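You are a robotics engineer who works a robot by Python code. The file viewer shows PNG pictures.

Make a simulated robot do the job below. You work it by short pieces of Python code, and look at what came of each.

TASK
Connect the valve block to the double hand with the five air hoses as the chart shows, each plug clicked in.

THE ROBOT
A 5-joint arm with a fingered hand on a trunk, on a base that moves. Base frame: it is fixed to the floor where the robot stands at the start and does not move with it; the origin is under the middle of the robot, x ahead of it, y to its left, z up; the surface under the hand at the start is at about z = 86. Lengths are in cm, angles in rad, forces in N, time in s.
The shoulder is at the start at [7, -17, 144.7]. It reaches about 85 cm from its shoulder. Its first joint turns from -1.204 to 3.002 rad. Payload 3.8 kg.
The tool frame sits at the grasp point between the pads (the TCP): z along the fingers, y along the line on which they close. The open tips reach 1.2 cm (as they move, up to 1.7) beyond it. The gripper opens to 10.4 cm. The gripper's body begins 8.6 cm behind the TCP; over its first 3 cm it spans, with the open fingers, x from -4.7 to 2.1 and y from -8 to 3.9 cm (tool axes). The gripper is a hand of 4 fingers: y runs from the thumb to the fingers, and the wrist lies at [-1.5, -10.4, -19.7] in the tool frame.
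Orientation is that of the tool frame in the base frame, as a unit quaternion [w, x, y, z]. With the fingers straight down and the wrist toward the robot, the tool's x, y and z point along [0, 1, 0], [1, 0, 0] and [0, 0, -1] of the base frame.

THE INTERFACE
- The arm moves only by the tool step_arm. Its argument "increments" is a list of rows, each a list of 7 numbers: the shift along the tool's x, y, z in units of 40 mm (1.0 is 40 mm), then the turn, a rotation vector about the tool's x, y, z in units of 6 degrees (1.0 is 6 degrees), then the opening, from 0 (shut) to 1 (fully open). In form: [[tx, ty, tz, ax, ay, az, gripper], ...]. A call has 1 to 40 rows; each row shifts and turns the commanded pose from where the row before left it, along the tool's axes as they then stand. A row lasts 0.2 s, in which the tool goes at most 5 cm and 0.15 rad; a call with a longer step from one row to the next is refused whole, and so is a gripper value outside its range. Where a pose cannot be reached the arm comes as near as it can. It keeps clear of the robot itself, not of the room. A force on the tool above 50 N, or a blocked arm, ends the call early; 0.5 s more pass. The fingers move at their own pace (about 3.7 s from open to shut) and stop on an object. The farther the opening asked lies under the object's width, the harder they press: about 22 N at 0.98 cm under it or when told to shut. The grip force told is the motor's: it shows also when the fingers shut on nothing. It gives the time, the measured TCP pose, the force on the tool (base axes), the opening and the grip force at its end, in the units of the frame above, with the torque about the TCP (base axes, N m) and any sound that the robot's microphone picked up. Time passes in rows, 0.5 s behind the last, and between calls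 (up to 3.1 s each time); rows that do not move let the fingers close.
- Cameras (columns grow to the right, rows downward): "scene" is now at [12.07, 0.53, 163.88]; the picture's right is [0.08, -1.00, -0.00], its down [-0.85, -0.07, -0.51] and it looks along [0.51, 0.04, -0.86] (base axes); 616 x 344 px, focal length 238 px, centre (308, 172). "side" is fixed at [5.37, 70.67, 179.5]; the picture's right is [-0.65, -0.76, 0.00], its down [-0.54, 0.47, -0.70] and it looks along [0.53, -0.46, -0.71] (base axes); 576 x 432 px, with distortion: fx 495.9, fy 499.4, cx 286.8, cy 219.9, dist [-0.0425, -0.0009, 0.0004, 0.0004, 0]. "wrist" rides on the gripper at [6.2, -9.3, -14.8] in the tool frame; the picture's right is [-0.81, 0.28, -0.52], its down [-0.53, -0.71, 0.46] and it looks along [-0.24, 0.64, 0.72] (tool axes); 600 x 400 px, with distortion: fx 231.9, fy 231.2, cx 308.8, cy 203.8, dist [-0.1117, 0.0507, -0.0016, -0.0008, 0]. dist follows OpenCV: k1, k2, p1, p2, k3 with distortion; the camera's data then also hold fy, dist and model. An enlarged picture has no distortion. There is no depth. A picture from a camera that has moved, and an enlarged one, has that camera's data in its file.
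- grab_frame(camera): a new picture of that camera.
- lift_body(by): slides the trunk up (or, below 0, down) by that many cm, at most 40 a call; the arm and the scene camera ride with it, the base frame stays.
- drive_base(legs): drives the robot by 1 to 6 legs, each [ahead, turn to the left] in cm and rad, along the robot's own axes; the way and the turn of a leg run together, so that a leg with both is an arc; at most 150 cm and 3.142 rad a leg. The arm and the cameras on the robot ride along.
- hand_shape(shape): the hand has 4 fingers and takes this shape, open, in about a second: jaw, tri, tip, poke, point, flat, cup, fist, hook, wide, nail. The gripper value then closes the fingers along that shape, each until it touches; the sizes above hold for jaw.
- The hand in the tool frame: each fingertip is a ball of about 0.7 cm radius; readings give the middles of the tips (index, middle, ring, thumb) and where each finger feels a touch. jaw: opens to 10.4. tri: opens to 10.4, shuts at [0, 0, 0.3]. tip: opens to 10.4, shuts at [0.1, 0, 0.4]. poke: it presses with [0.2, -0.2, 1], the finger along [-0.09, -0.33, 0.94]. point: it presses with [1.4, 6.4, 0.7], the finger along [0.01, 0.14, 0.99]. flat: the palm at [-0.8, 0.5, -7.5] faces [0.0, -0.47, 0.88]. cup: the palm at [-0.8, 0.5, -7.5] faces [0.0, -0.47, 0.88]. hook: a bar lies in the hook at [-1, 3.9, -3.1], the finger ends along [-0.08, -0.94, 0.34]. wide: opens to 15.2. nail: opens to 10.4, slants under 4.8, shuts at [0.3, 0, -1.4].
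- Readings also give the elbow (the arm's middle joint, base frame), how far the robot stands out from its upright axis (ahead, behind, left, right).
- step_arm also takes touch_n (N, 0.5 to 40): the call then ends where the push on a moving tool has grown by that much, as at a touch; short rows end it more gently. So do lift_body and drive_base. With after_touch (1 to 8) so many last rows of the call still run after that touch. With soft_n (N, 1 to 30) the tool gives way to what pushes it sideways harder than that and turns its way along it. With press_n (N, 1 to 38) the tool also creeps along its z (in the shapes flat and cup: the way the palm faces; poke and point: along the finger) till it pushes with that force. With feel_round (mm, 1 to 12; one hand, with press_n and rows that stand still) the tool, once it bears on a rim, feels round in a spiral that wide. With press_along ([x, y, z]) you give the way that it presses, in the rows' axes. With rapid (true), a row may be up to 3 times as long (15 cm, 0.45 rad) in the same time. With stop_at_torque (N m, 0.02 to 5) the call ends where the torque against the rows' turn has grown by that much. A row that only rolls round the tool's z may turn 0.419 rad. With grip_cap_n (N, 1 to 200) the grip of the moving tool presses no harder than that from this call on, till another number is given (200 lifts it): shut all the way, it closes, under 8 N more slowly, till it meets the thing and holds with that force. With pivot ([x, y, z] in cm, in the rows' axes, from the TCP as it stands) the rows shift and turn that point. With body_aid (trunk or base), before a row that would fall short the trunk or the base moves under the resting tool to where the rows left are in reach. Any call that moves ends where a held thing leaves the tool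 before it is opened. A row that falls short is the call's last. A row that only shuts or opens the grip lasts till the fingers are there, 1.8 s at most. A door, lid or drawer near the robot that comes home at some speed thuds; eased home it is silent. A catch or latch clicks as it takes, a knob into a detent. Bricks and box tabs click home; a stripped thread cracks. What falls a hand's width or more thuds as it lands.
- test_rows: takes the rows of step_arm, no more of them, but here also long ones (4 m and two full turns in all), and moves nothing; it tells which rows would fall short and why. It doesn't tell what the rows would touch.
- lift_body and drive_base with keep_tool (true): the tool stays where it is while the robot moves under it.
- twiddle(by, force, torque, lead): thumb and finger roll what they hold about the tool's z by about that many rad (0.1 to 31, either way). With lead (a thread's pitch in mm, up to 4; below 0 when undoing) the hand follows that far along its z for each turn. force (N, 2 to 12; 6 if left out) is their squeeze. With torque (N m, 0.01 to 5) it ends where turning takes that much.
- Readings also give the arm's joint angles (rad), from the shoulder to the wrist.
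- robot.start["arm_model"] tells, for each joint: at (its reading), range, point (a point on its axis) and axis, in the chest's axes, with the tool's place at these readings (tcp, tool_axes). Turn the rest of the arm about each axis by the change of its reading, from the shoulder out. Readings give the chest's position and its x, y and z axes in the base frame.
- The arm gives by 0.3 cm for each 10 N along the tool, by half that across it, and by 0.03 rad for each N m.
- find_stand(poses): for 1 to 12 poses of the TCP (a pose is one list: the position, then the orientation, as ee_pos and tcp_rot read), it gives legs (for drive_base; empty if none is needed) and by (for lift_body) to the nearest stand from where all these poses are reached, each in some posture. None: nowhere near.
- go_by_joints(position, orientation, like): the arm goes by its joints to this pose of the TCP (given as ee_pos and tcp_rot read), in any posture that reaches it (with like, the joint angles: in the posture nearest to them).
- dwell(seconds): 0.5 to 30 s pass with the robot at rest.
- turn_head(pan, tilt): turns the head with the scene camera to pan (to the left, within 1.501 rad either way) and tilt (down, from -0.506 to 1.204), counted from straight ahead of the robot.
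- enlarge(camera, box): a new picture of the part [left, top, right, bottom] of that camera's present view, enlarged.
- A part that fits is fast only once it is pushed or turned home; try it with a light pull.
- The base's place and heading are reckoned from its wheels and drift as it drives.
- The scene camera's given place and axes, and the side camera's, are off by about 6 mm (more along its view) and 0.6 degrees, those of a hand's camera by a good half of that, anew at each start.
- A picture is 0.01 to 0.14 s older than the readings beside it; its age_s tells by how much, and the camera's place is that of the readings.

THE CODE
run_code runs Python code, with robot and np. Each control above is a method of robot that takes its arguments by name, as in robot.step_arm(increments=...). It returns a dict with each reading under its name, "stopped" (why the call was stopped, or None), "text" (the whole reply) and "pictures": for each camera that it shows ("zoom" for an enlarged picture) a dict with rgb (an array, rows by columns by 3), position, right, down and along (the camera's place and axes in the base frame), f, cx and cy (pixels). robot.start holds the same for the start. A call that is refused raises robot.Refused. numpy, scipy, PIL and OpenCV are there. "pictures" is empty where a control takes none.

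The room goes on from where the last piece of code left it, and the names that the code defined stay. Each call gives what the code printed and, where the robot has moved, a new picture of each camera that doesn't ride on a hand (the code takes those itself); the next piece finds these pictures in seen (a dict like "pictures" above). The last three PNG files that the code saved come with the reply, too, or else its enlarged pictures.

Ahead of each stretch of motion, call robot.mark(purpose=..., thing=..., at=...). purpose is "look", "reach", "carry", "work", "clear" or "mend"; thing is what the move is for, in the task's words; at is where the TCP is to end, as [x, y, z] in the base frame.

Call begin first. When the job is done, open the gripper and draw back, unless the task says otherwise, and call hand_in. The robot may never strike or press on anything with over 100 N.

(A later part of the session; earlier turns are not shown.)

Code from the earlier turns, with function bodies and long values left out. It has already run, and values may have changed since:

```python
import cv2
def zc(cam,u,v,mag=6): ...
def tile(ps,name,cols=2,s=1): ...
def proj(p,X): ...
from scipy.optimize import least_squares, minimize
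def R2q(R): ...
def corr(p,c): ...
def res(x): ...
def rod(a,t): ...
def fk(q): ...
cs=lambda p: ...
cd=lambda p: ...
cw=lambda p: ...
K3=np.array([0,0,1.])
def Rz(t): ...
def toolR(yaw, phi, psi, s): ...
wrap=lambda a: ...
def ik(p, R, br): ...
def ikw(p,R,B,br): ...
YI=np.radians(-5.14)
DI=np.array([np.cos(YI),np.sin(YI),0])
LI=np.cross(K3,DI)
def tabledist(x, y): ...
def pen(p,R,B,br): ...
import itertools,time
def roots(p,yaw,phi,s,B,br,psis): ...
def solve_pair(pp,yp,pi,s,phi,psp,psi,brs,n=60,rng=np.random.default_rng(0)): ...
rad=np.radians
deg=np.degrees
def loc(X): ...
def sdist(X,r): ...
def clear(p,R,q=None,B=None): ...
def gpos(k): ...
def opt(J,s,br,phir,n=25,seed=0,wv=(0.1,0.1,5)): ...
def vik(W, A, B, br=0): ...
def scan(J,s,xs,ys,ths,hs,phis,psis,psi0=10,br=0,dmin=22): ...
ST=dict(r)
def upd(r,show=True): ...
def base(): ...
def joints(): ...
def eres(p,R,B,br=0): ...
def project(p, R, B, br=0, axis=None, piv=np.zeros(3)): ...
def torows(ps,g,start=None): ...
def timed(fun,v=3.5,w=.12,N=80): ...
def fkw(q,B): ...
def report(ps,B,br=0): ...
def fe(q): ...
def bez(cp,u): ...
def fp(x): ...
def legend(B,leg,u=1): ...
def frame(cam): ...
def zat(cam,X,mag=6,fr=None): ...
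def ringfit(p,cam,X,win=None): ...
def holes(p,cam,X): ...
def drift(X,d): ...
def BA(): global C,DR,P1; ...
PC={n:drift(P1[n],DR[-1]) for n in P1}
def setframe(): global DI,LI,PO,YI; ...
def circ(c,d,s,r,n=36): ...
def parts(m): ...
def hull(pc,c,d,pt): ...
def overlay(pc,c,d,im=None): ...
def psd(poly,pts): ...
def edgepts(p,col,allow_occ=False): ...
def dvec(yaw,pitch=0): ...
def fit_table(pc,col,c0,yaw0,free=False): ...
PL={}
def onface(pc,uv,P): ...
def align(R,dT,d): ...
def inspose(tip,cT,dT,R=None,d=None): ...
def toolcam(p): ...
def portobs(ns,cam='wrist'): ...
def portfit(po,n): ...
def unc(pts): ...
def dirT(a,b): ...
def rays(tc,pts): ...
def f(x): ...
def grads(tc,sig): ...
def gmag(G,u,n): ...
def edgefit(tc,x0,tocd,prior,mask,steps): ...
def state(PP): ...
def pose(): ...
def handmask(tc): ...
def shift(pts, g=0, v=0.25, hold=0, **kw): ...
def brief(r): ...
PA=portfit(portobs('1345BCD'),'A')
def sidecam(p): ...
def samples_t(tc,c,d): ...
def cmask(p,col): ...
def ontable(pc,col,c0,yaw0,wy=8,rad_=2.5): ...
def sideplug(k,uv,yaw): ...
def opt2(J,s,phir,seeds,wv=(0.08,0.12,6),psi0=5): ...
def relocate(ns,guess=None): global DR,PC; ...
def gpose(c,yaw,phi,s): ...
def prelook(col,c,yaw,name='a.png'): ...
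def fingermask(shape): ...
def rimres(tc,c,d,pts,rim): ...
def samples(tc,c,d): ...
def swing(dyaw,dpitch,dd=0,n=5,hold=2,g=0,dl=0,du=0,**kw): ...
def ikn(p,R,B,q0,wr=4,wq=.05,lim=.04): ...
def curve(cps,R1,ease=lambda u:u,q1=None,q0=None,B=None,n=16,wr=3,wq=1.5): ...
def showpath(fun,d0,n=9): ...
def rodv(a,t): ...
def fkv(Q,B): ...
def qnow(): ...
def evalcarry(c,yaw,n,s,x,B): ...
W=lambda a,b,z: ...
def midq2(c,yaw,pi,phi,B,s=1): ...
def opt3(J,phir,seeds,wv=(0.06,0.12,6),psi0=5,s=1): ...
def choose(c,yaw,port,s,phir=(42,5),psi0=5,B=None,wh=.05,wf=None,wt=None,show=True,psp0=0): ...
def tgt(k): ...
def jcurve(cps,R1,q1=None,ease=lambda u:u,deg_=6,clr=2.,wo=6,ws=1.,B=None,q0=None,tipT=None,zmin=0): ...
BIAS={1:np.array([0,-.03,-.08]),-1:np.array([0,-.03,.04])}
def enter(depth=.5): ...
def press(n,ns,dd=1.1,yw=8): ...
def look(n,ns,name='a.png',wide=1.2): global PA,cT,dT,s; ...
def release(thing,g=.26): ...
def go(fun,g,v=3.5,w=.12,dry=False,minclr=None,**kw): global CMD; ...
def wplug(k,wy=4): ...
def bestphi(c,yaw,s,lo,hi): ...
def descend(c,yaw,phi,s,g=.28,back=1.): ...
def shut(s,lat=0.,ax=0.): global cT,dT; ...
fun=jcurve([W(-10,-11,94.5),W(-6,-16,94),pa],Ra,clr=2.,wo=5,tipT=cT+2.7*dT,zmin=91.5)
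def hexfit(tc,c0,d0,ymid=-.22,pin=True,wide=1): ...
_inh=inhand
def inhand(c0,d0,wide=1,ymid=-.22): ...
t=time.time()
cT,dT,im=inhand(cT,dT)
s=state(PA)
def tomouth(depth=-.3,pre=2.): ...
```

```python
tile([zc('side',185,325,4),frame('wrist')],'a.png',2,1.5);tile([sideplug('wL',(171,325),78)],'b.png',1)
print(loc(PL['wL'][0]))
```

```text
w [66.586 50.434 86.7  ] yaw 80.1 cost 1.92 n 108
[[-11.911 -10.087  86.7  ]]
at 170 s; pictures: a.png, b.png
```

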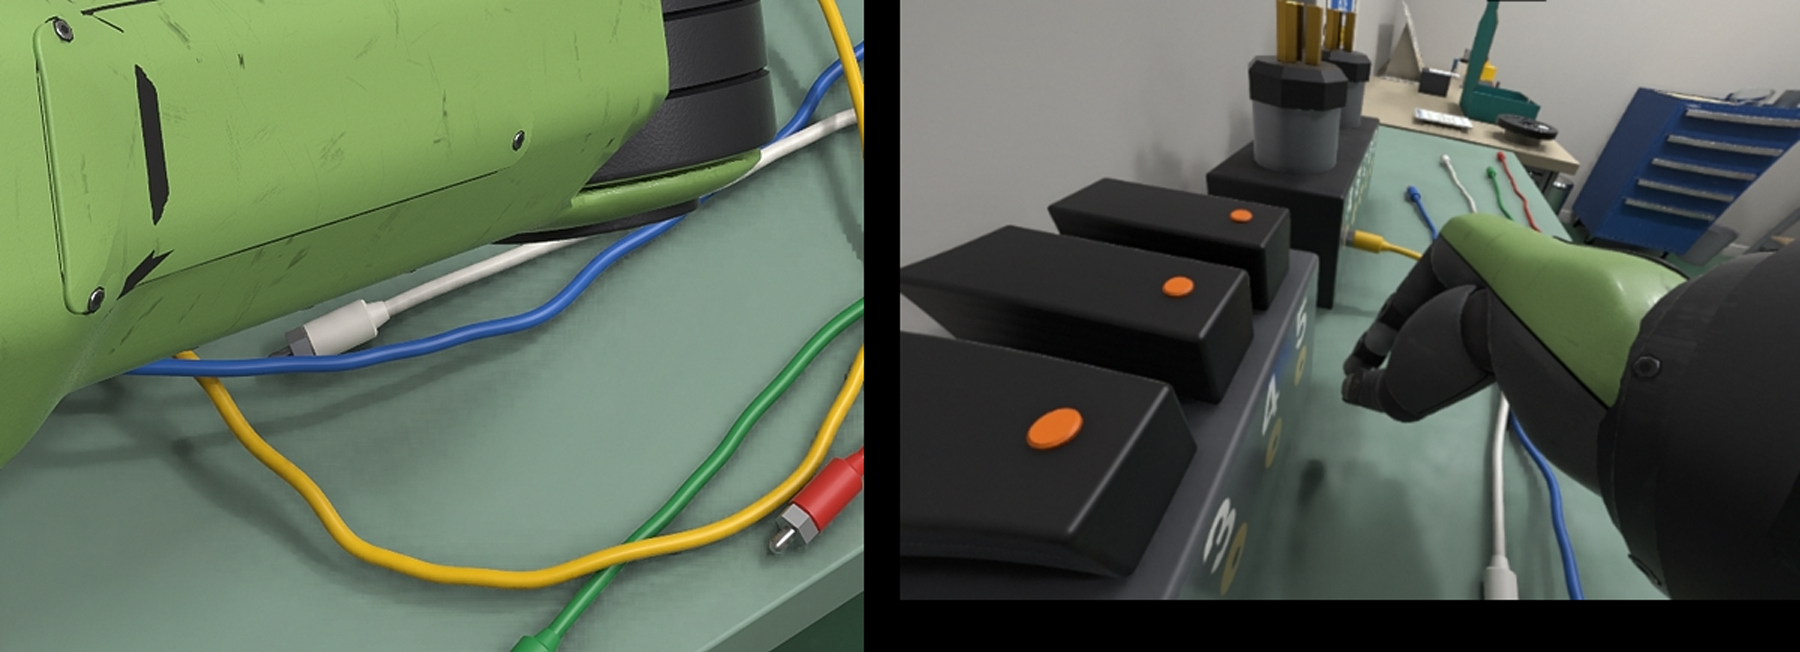

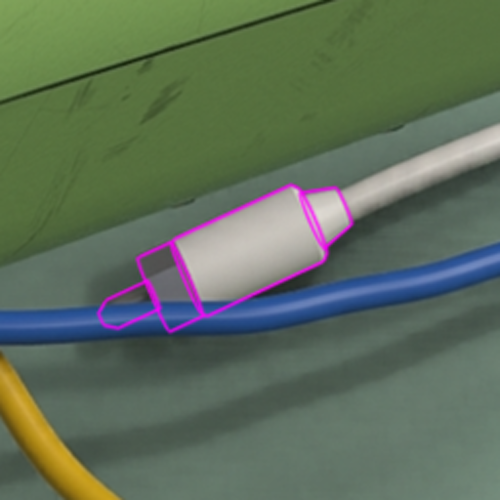

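```python
c,yaw=PL['wL'];xg=choose(c,yaw,PC['5'],1,(34,4),wh=.15);xg=choose(c,yaw,PC['5'],1,(34,4),wh=30)
phi=bestphi(c,yaw,1,15,45)
```

```text
cost 0.4 phi,psp,psi,psi2 [32.   0.7  2.6 -0.2] dh,df,dt [1.472 0.    0.   ]
    [-0.631  0.761  0.868  0.523  1.686] -0.0003    [-0.393  0.801  1.203 -1.112  2.825] 0.0  mid 0.79
cost 5.1 phi,psp,psi,psi2 [31.6  3.6  0.1 -2.7] dh,df,dt [0.006 0.    0.   ]
    [-0.71   0.819  0.981  0.451  1.769] -0.0016    [-0.41   0.822  1.259 -1.189  2.817] 0.0  mid 0.82
phi 44.5 roll 0.0
at 170 s; pictures: none, as the robot has not moved
```

```python
robot.mark(purpose='mend',thing='white air hose, left plug',at=(c+[0,0,.4]).round(1).tolist())
print(ST['trunk travel left (down, up)'])
r=upd(robot.lift_body(by=min(1.6,ST['trunk travel left (down, up)'][1]-.05)),False);brief(r)
phi=bestphi(c,yaw,1,26,36)
pe=c-2.5*dvec(yaw)+[.5,0,4.5];Re=toolR(yaw,phi,0,1);p,R=pose();Q2MAX=1.12
fun=jcurve([p-4*DI+[0,2,0],pe+[2,0,2],pe],Re,clr=2.5,wo=4,zmin=91.5);showpath(fun,dirT(phi,0))
r=go(fun,.25,v=2.3,w=.11,minclr=1.5,grip_cap_n=9)
ims=[wplug('wL'),frame('wrist')];tile(ims,'a.png',2,1.5)
```

```text
[-92.1, 1.9]
clock: 171.4 ; ee_pos: [74.63, 41.77, 93.62] ; force: [-0.1, 0.6, 0.0] ; wrist_torque: [-0.01, -0.01, -0.02] ; finger_gap: 0.0 ; gripper_force: 2.4 ; fingertips: [[0.28, 0.16, 0.4], [-0.78, -0.28, -4.99], [-2.51, -0.63, -5.83], [-0.12, -0.84, 0.26]]
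phi 32.5 roll 0.0
[ -3.2 -18.2  93.6] [-0.43  0.82  1.32 -1.3   2.72] [-13.  -6.   8.] 2.2
[ -4.6 -17.4  93.6] [-0.61  0.88  1.44 -1.14  2.74] [-1. -7.  5.] 4.0
[ -5.9 -16.5  93.6] [-0.76  0.95  1.51 -0.96  2.74] [11. -9.  2.] 4.7
[ -7.  -15.5  93.4] [-0.88  1.02  1.52 -0.75  2.7 ] [ 24. -11.  -3.] 5.0
[ -7.9 -14.5  92.8] [-0.94  1.07  1.47 -0.49  2.62] [ 37. -12.  -8.] 4.9
[ -8.9 -13.7  92.3] [-0.96  1.07  1.37 -0.2   2.47] [ 51. -11. -13.] 4.9
[ -9.9 -13.1  92. ] [-0.92  1.03  1.23  0.1   2.27] [ 64.  -6. -15.] 5.2
[-10.8 -12.6  91.9] [-0.84  0.96  1.07  0.39  2.04] [ 75.  -1. -11.] 5.4
[-11.6 -12.5  91.2] [-0.74  0.87  0.89  0.63  1.81] [83.  2. -3.] 5.1
rows 19 qmin [-0.958  0.834  0.889 -1.274  1.812] qmax [-0.465  1.073  1.522  0.633  2.744] dq 0.13 hand clr 2.58 arm clr 10.2 e 0.001
clock: 175.7 ; ee_pos: [66.68, 48.06, 91.05] ; force: [-0.4, 0.1, 0.6] ; wrist_torque: [0.0, 0.01, -0.02] ; finger_gap: 2.65 ; gripper_force: 0.1 ; fingertips: [[0.05, 2.2, 0.51], [-0.95, -0.34, -4.74], [-2.5, -0.65, -5.53], [0.03, -2.16, 0.31]]
err [ 0.058  0.119 -0.119] [0.006 0.064 0.161]
w [66.802 50.325 86.7  ] yaw 79.3 cost 0.86 n 97
was [66.586 50.434 86.7  ] 80.1
at 176 s; pictures: scene, side, a.png
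```

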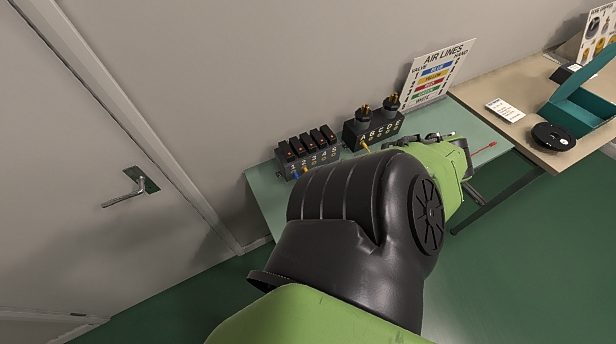

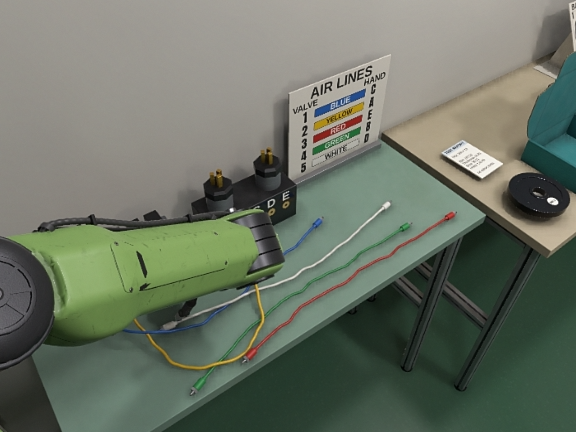

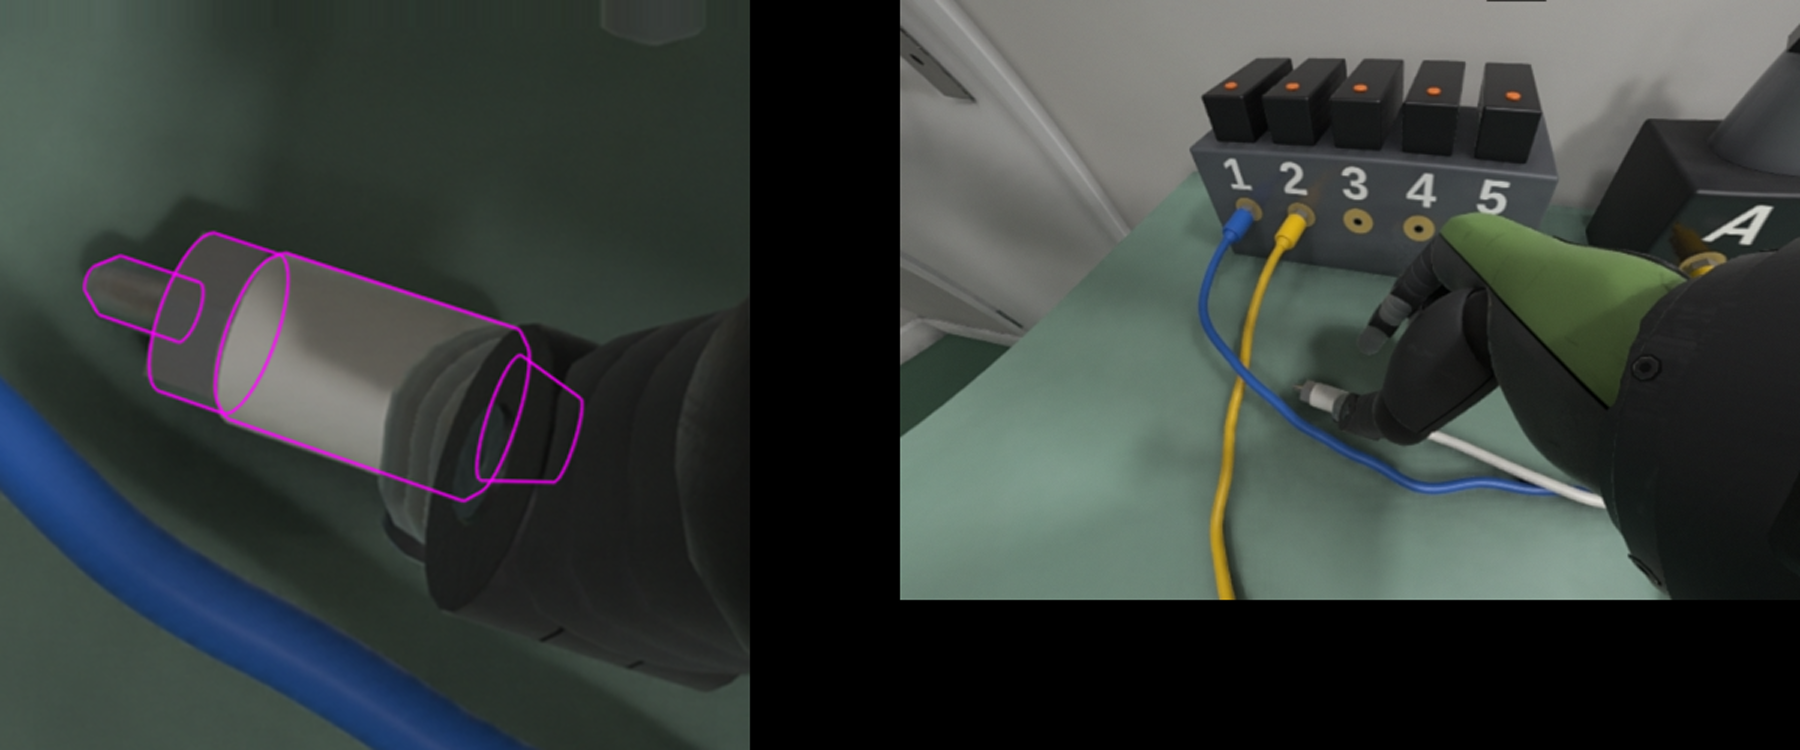

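```python
c,yaw=PL['wL'];c=c+.2*dvec(yaw);phi=bestphi(c,yaw,1,26,36)
r=descend(c,yaw,phi,1,g=.25,back=.5);c2,y2=prelook('w',c,yaw);print('roll',deg(np.arcsin(pose()[1][2,1])))
```

```text
phi 33.5 roll 0.0
rows 12 qmin [-0.73   0.74   0.795  0.578  1.676] qmax [-0.587  0.869  0.895  0.624  1.805] dq 0.02 hand clr 0.66 arm clr 10.3 e 0.001
clock: 178.7 ; ee_pos: [66.89, 50.09, 87.12] ; force: [-0.3, -0.4, -0.4] ; wrist_torque: [0.02, -0.02, 0.0] ; finger_gap: 2.24 ; gripper_force: 5.0 ; fingertips: [[0.03, 1.42, 0.38], [-0.93, -0.33, -5.06], [-2.5, -0.69, -5.79], [0.08, -1.39, 0.21]] ; touch: [[0.1, 0.81, 0.37], -, -, -] ; stopped in row 12: the force on the tool changed by as much as was asked; the commanded pose now lies on the row's line, as far along as the tool got
err [ 0.028 -0.129  0.44 ] [0.317 0.409 0.502]
plug [66.848 50.311 87.124] yaw 77.2 tool [ 0.054 -0.15   0.174] dyaw 2.6 axial 0.08 lat 0.00 up -0.13 cost 0.73
roll -0.12540422226064762
at 179 s; pictures: scene, side, a.png
```

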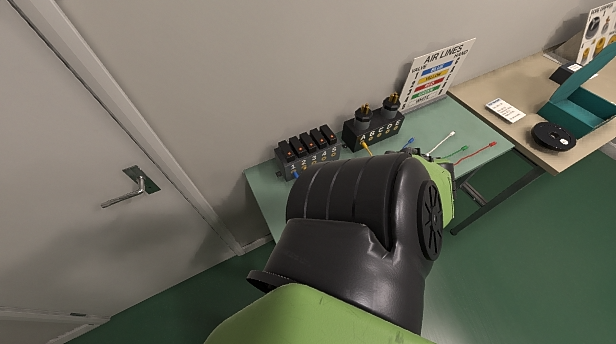

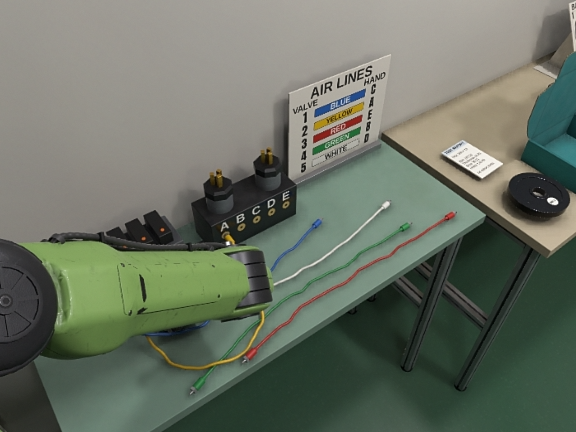

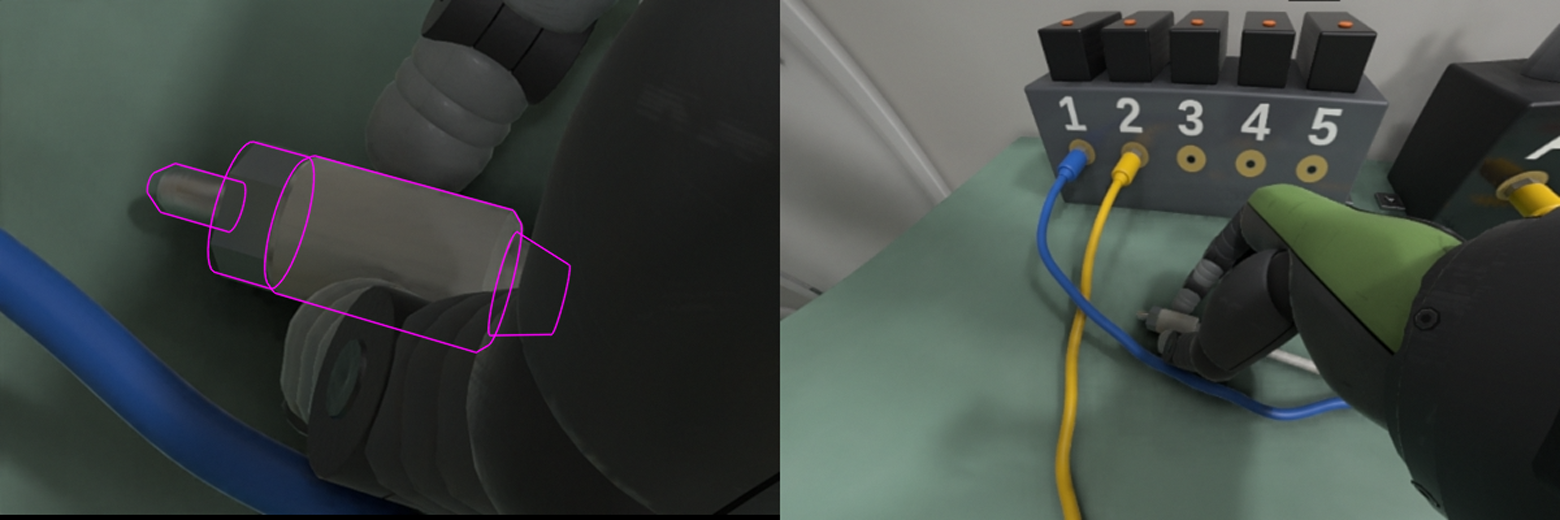

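```python
def shut(s,lat=0.,ax=0.,up=0.):
    global cT,dT
    p,R=pose();d0=dirT(phi if s>0 else np.pi-phi,0);u_=(R.T@[0,0,up]+[0,lat,0]+ax*d0)/4
    r=upd(robot.step_arm(increments=[[*map(float,u_),0,0,0,0]]+[[0,0,0,0,0,0,0]]*2,grip_cap_n=9),False);brief(r)
    cT,dT,im=inhand(np.array([-.1,-.2,.45]) if s>0 else np.array([.3,-.2,.3]),d0,1.3);tile([im,zc('wrist',305,250,3)],'a.png',2)
    return r['gripper_force']>5 and .85<r['finger_gap']<1.5
print(shut(1,up=-.08))
```

```text
clock: 180.0 ; ee_pos: [66.87, 50.18, 87.15] ; force: [-0.4, -0.7, 1.1] ; mean force: [0.19, 0.02, 0.44] ; wrist_torque: [0.01, 0.02, 0.0] ; finger_gap: 1.82 ; gripper_force: 4.1 ; fingertips: [[0.11, 1.31, 0.35], [-0.84, -0.28, -5.57], [-2.49, -0.54, -6.25], [0.01, -1.37, 0.25]] ; touch: [[0.13, 0.87, 0.47], -, -, [-0.03, -0.83, 0.41]]
inhand c [ 0.07  -0.216  0.02 ] phi 34.5 yaw 2.9 tip [ 2.357 -0.075  1.593] axial 0.18 off [-0.12  -0.013  0.176] cost 0.61 n 96
False
at 180 s; pictures: scene, side, a.png
```

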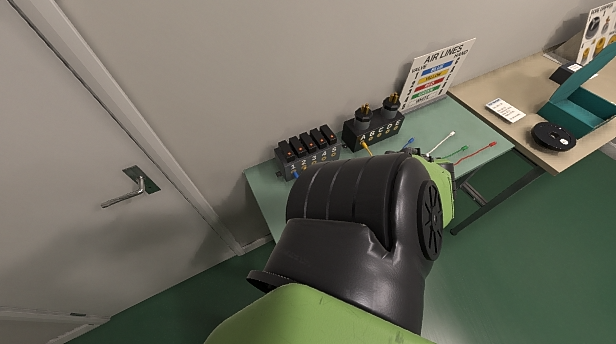

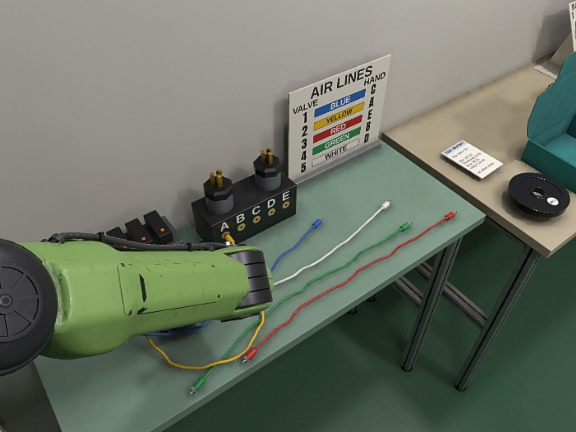

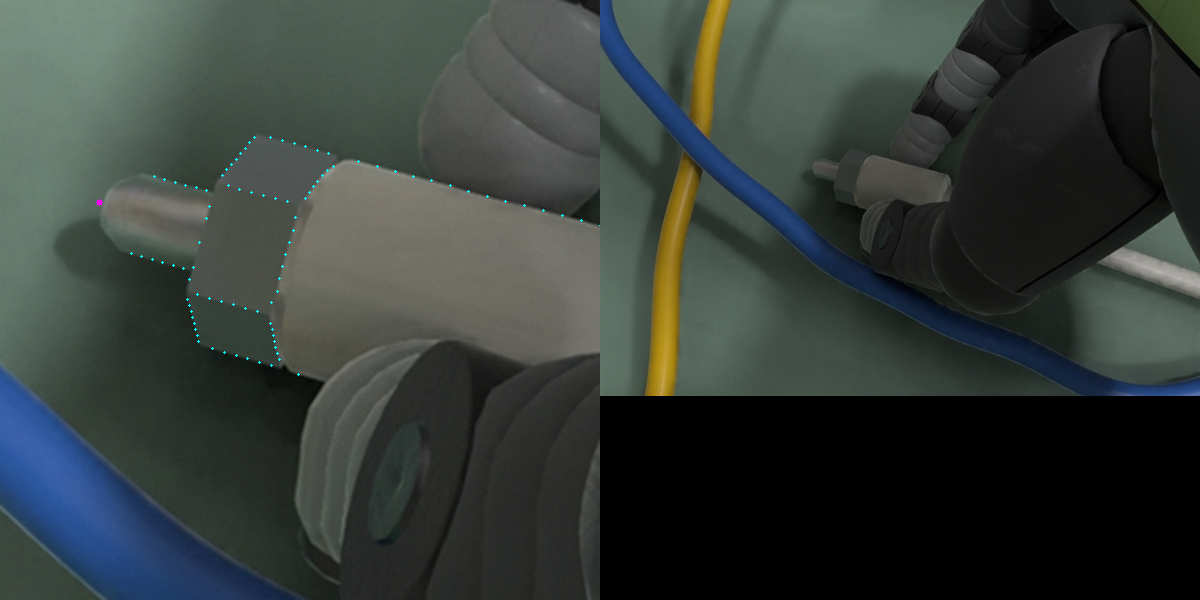

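```python
r=upd(robot.step_arm(increments=[[0,0,0,0,0,0,0]]*3),False);brief(r)
def ymid():
    t=ST.get('touch');f=ST['fingertips'];return float((f[0][1]+f[3][1])/2*.6-.2*.4)
if r['gripper_force']>6:
    robot.mark(purpose='carry',thing='white air hose, left plug, to valve port 5',at=(PC['5']-3.5*DI).round(1).tolist())
    p,R=pose();r=go(curve([p+[0,0,2],p+[.8,-1,4.5]],R,wq=.1),0,v=1)
cT,dT,im=inhand(cT,dT,1.3,ymid());tile([im,frame('wrist')],'a.png',2,1.3)
```

```text
clock: 180.7 ; ee_pos: [66.87, 50.19, 87.15] ; force: [-0.2, -0.2, 1.1] ; mean force: [0.02, -0.31, 0.66] ; wrist_torque: [0.0, 0.02, 0.01] ; finger_gap: 1.82 ; gripper_force: 3.6 ; fingertips: [[0.11, 1.31, 0.35], [-0.84, -0.28, -5.57], [-2.49, -0.54, -6.25], [0.01, -1.37, 0.25]] ; touch: [[0.16, 0.77, 0.42], -, -, [-0.05, -0.75, 0.45]]
inhand c [ 0.013 -0.099  0.214] phi 33.8 yaw 2.1 tip [2.321 0.003 1.761] axial 0.12 off [-0.013 -0.004  0.019] cost 0.33 n 96
at 181 s; pictures: scene, side, a.png
```

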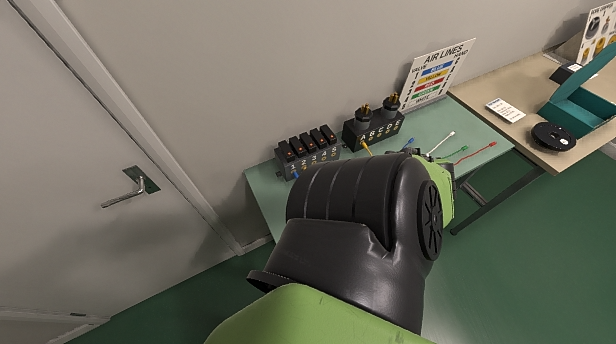

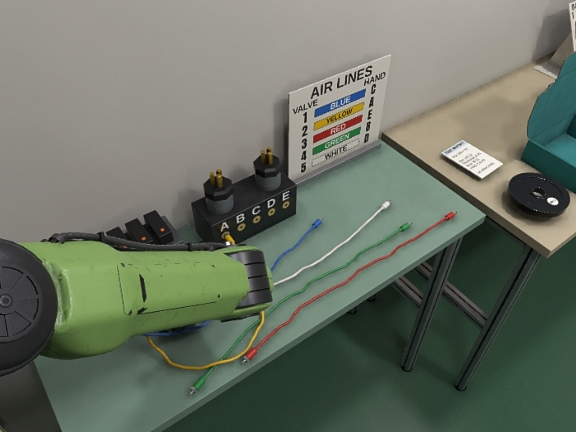

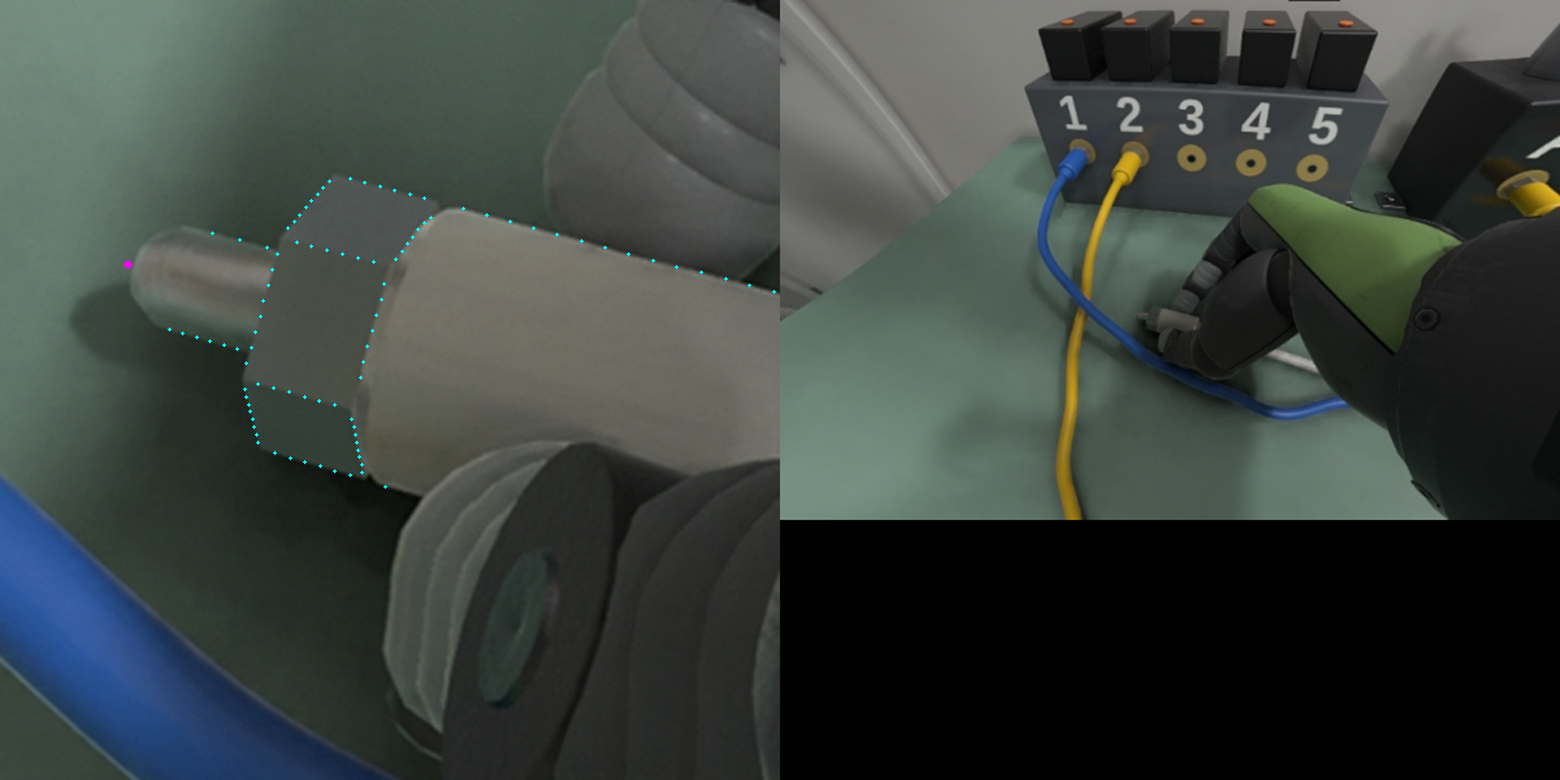

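```python
robot.mark(purpose='carry',thing='white air hose, left plug, to valve port 5',at=(PC['5']-3.5*DI).round(1).tolist())
p,R=pose();r=go(curve([p+[0,0,2],p+[.8,-1,4.5]],R,wq=.1),0,v=1,grip_cap_n=13)
cT,dT,im=inhand(cT,dT,1.3,ymid());tile([im,frame('wrist')],'a.png',2,1.3)
```

```text
rows 7 qmin [-0.736  0.762  0.828  0.575  1.703] qmax [-0.617  0.89   0.931  0.606  1.845] dq 0.03 hand clr 1.43 arm clr 11.0 e 0.001
clock: 182.5 ; ee_pos: [67.76, 49.21, 91.72] ; force: [-0.6, 0.1, -0.4] ; wrist_torque: [0.02, 0.03, 0.02] ; finger_gap: 1.62 ; gripper_force: 5.7 ; fingertips: [[0.01, 1.22, 0.32], [-0.84, -0.21, -5.79], [-2.51, -0.41, -6.54], [-0.03, -1.3, 0.11]] ; touch: [[0.03, 0.69, 0.52], -, -, [-0.11, -0.69, 0.44]]
err [-0.05  -0.006 -0.151] [ 0.389 -0.02  -0.029]
inhand c [-0.007 -0.104  0.295] phi 29.7 yaw 0.9 tip [ 2.408 -0.062  1.671] axial 0.10 off [ 0.024 -0.001 -0.042] cost 0.32 n 93
at 183 s; pictures: scene, side, a.png
```

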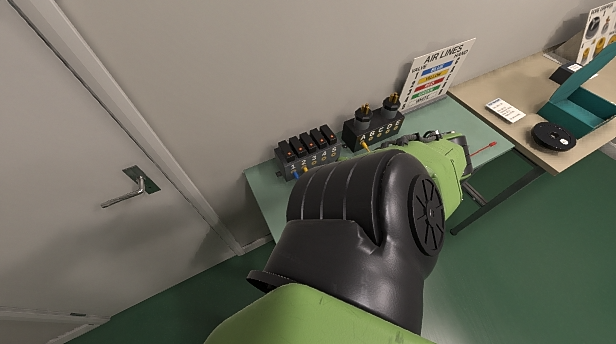

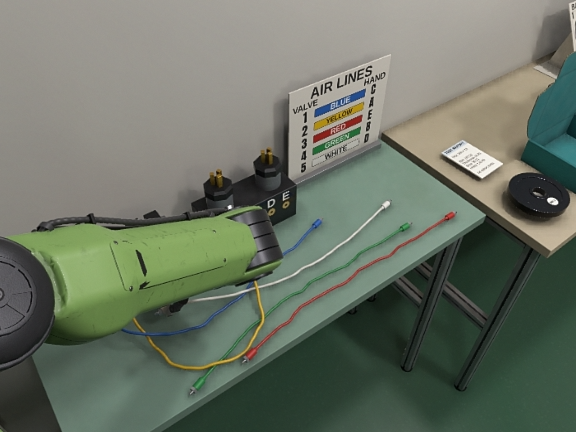

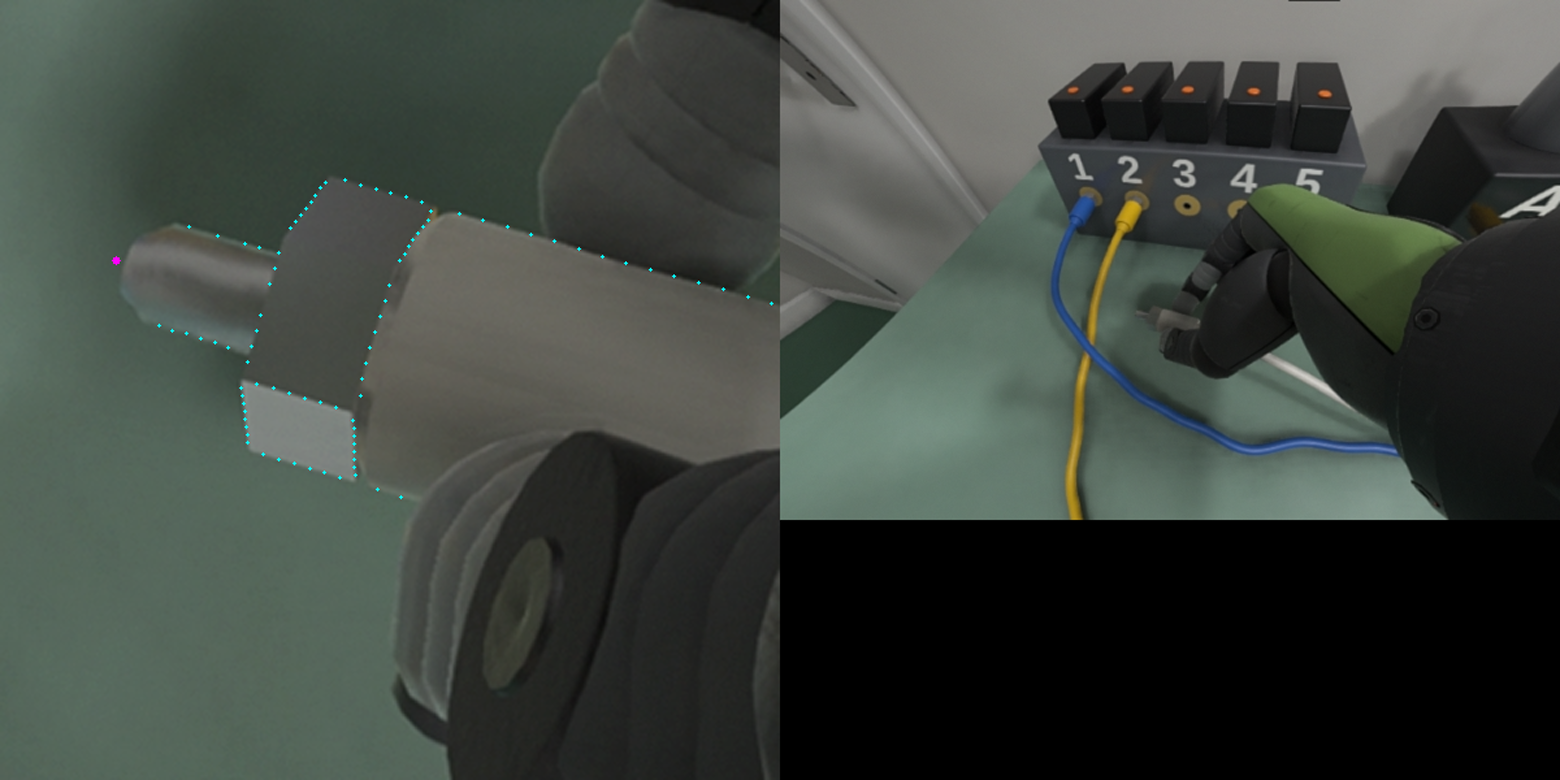

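```python
print(ST['touch'],list(robot.grab_frame(camera='wrist').keys()))
import re
YH=[]
def ymid():
    l=[x for x in ST['text'].split('\n') if x.startswith('touch')];f=ST['fingertips'];v=(f[0][1]+f[3][1])/2
    if l:
        t=re.findall(r'\[(-?[\d.]+), (-?[\d.]+), (-?[\d.]+)\]',l[0])
        if len(t)==2: v=.4*(v+.03)+.6*((float(t[0][1])+float(t[1][1]))/2-.04)
    if not YH or YH[-1][0]!=ST['clock']: YH.append((ST['clock'],v))
    h=[b for a,b in YH[-3:]];return float(np.mean(h)*.6+v*.4)
ymid()
def look(n,ns,name='a.png',wide=1.2):
    global PA,cT,dT,s
    po=portobs(ns)
    if len(po)>=2: PA=portfit(po,n)
    cT,dT,im=inhand(cT,dT,wide,ymid());s=state(PA);tile([im,zc('wrist',290,235,2.5)],name,2,1)
pa,Ra=inspose(PC['5']-1.2*DI+[0,-.15,.1],cT,dT,toolR(YI,phi,0,1),d=Rz(rad(-3))@DI);p,R=pose();Q2MAX=1.15
fun=jcurve([W(-8.5,-13,93.5),W(-6,-17,93.5),pa],Ra,clr=2.,wo=5,tipT=cT+2.7*dT,zmin=91.3);showpath(fun,dT,5)
r=go(fun,0,v=1.8,w=.1,minclr=1.5)
look('5','345BC')
```

```text
[[0.03, 0.69, 0.52], None, None, [-0.11, -0.69, 0.44]] ['stopped', 'text', 'taken', 'pictures']
[-10.7 -11.3  91.6] [-0.73  0.88  0.92  0.61  1.84] [82.  6. -4.] 5.5
[ -8.8 -12.9  92.4] [-0.87  1.01  1.15  0.22  2.26] [ 63.   1. -14.] 4.2
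[ -6.8 -14.9  92.6] [-0.92  1.06  1.37 -0.31  2.62] [ 38.  -6. -12.] 3.7
[ -5.6 -16.8  92.8] [-0.8   0.97  1.44 -0.76  2.8 ] [14. -4. -4.] 4.2
[ -4.1 -18.1  91.8] [-0.54  0.84  1.33 -1.08  2.83] [-8. -0.  1.] 3.5
rows 19 qmin [-0.921  0.837  0.942 -1.077  1.88 ] qmax [-0.544  1.061  1.443  0.584  2.83 ] dq 0.12 hand clr 3.52 arm clr 11.7 e 0.001
clock: 186.8 ; ee_pos: [73.84, 41.91, 91.67] ; force: [1.0, -0.5, 0.1] ; wrist_torque: [0.0, 0.02, -0.02] ; finger_gap: 0.55 ; gripper_force: 0.1 ; fingertips: [[0.16, 1.09, 0.35], [-0.74, -0.46, -4.81], [-2.54, -0.7, -5.58], [0.04, -0.93, 0.3]] ; stopped in row 19: the held thing left the tool; the commanded pose is now the measured one
err [ 0.192 -0.061 -0.033] [-0.267  0.216  0.429]
3 left -0.13 up 0.41 1.37 | 4 left -0.06 up 0.49 1.33 | 5 left 0.05 up 0.57 1.36 | B left 1.11 up 0.83 1.38 | 
portfit [ 0.104 -0.131  0.258  0.465  0.406] sd [0.007 0.005 0.017] cost 2.8
inhand c [-1.295  0.013 -0.551] phi 49.0 yaw 1.3 tip [0.527 0.076 1.547] axial 1.56 off [ 0.374 -0.001 -0.325] cost 0.90 n 25
PIN depth -2.80 left -0.15 up -1.02 | yaw -3.3 pitch -19.5 roll 1.2
at 187 s; pictures: scene, side, a.png
```

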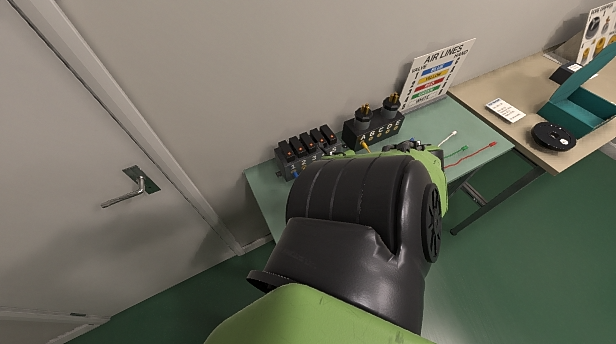

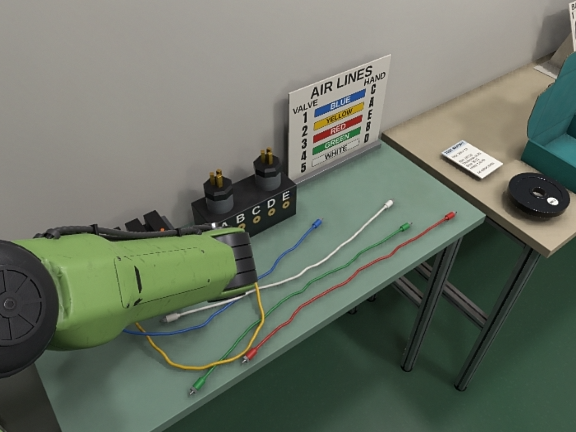

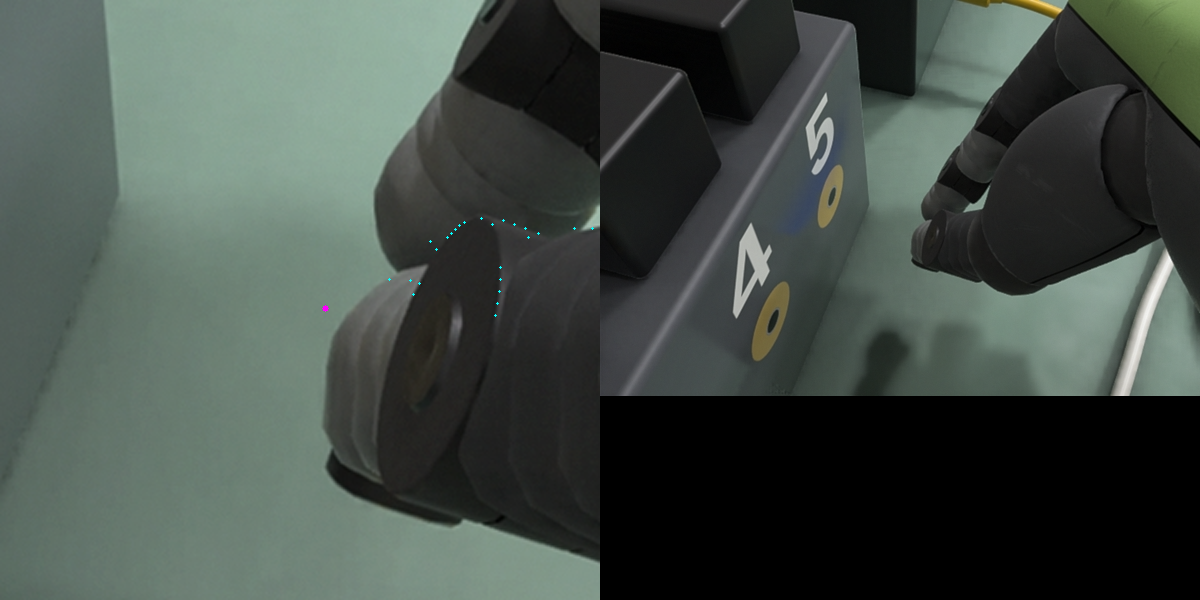

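```python
import inspect
im=sideplug('wL',(171,317),78)
print(PL['wL'],deg(PL['wL'][1]),loc(PL['wL'][0]))
a=frame('side');b=frame('wrist');c_=frame('scene')
tile([im,zc('side',200,320,2.5)],'a.png',2,1)
tile([a],'b.png',1,2)
tile([b,c_],'c.png',2,1.3)
print(deg(YI),DI,LI,PC)
```

```text
w [68.102 48.844 86.7  ] yaw 71.2 cost 1.17 n 108
(array([68.102, 48.844, 86.7  ]), np.float64(1.2424590585822115)) 71.18766027455823 [[-10.266 -11.543  86.7  ]]
-4.850524717433345 [ 0.996 -0.085  0.   ] [ 0.085  0.996 -0.   ] {'1': array([79.307, 59.478, 91.413]), '2': array([78.929, 54.993, 91.413]), '3': array([78.55 , 50.51 , 91.413]), '4': array([78.166, 46.023, 91.412]), '5': array([77.794, 41.543, 91.413]), 'A': array([76.602, 27.575, 91.413]), 'B': array([76.223, 23.083, 91.413]), 'C': array([75.84 , 18.597, 91.413]), 'D': array([75.456, 14.109, 91.413]), 'E': array([75.076,  9.62 , 91.413]), 'bLt': array([74.593, 44.301, 86.726]), 'bLr': array([74.349, 39.742, 86.747]), 'bRt': array([ 71.329, -26.291,  86.741]), 'yLt': array([71.447, 68.174, 86.73 ]), 'yLr': array([71.201, 63.646, 86.756]), 'yRt': array([68.047, -2.406, 86.705]), 'yRr': array([68.262,  2.086, 86.732]), 'wLt': array([64.191, 55.888, 86.733]), 'wLr': array([63.82 , 51.371, 86.74 ]), 'wRt': array([ 58.815, -14.607,  86.729]), 'wRr': array([ 59.173, -10.089,  86.728]), 'gLt': array([57.825, 56.077, 86.734]), 'gLr': array([57.454, 51.564, 86.741]), 'gRt': array([ 52.31 , -14.414,  86.725]), 'gRr': array([52.692, -9.943, 86.723]), 'rLt': array([53.554, 43.799, 86.737]), 'rLr': array([53.116, 39.28 , 86.746]), 'rRt': array([ 46.957, -26.579,  86.745]), 'rRr': array([ 47.431, -22.122,  86.726]), 'valve bottom right': array([77.611, 38.169, 85.922]), 'valve bottom left': array([79.658, 62.786, 85.975]), 'valve top right':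 array([77.727, 38.105, 96.24 ]), 'hand top left': array([76.978, 30.792, 96.351]), 'hand bot left': array([76.962, 30.847, 86.047]), 'hand bot right': array([74.902,  6.162, 85.986]), 'led1': array([81.813, 59.262, 99.692]), 'led4': array([80.71 , 45.802, 99.671])}
at 187 s; pictures: a.png, b.png, c.png
```

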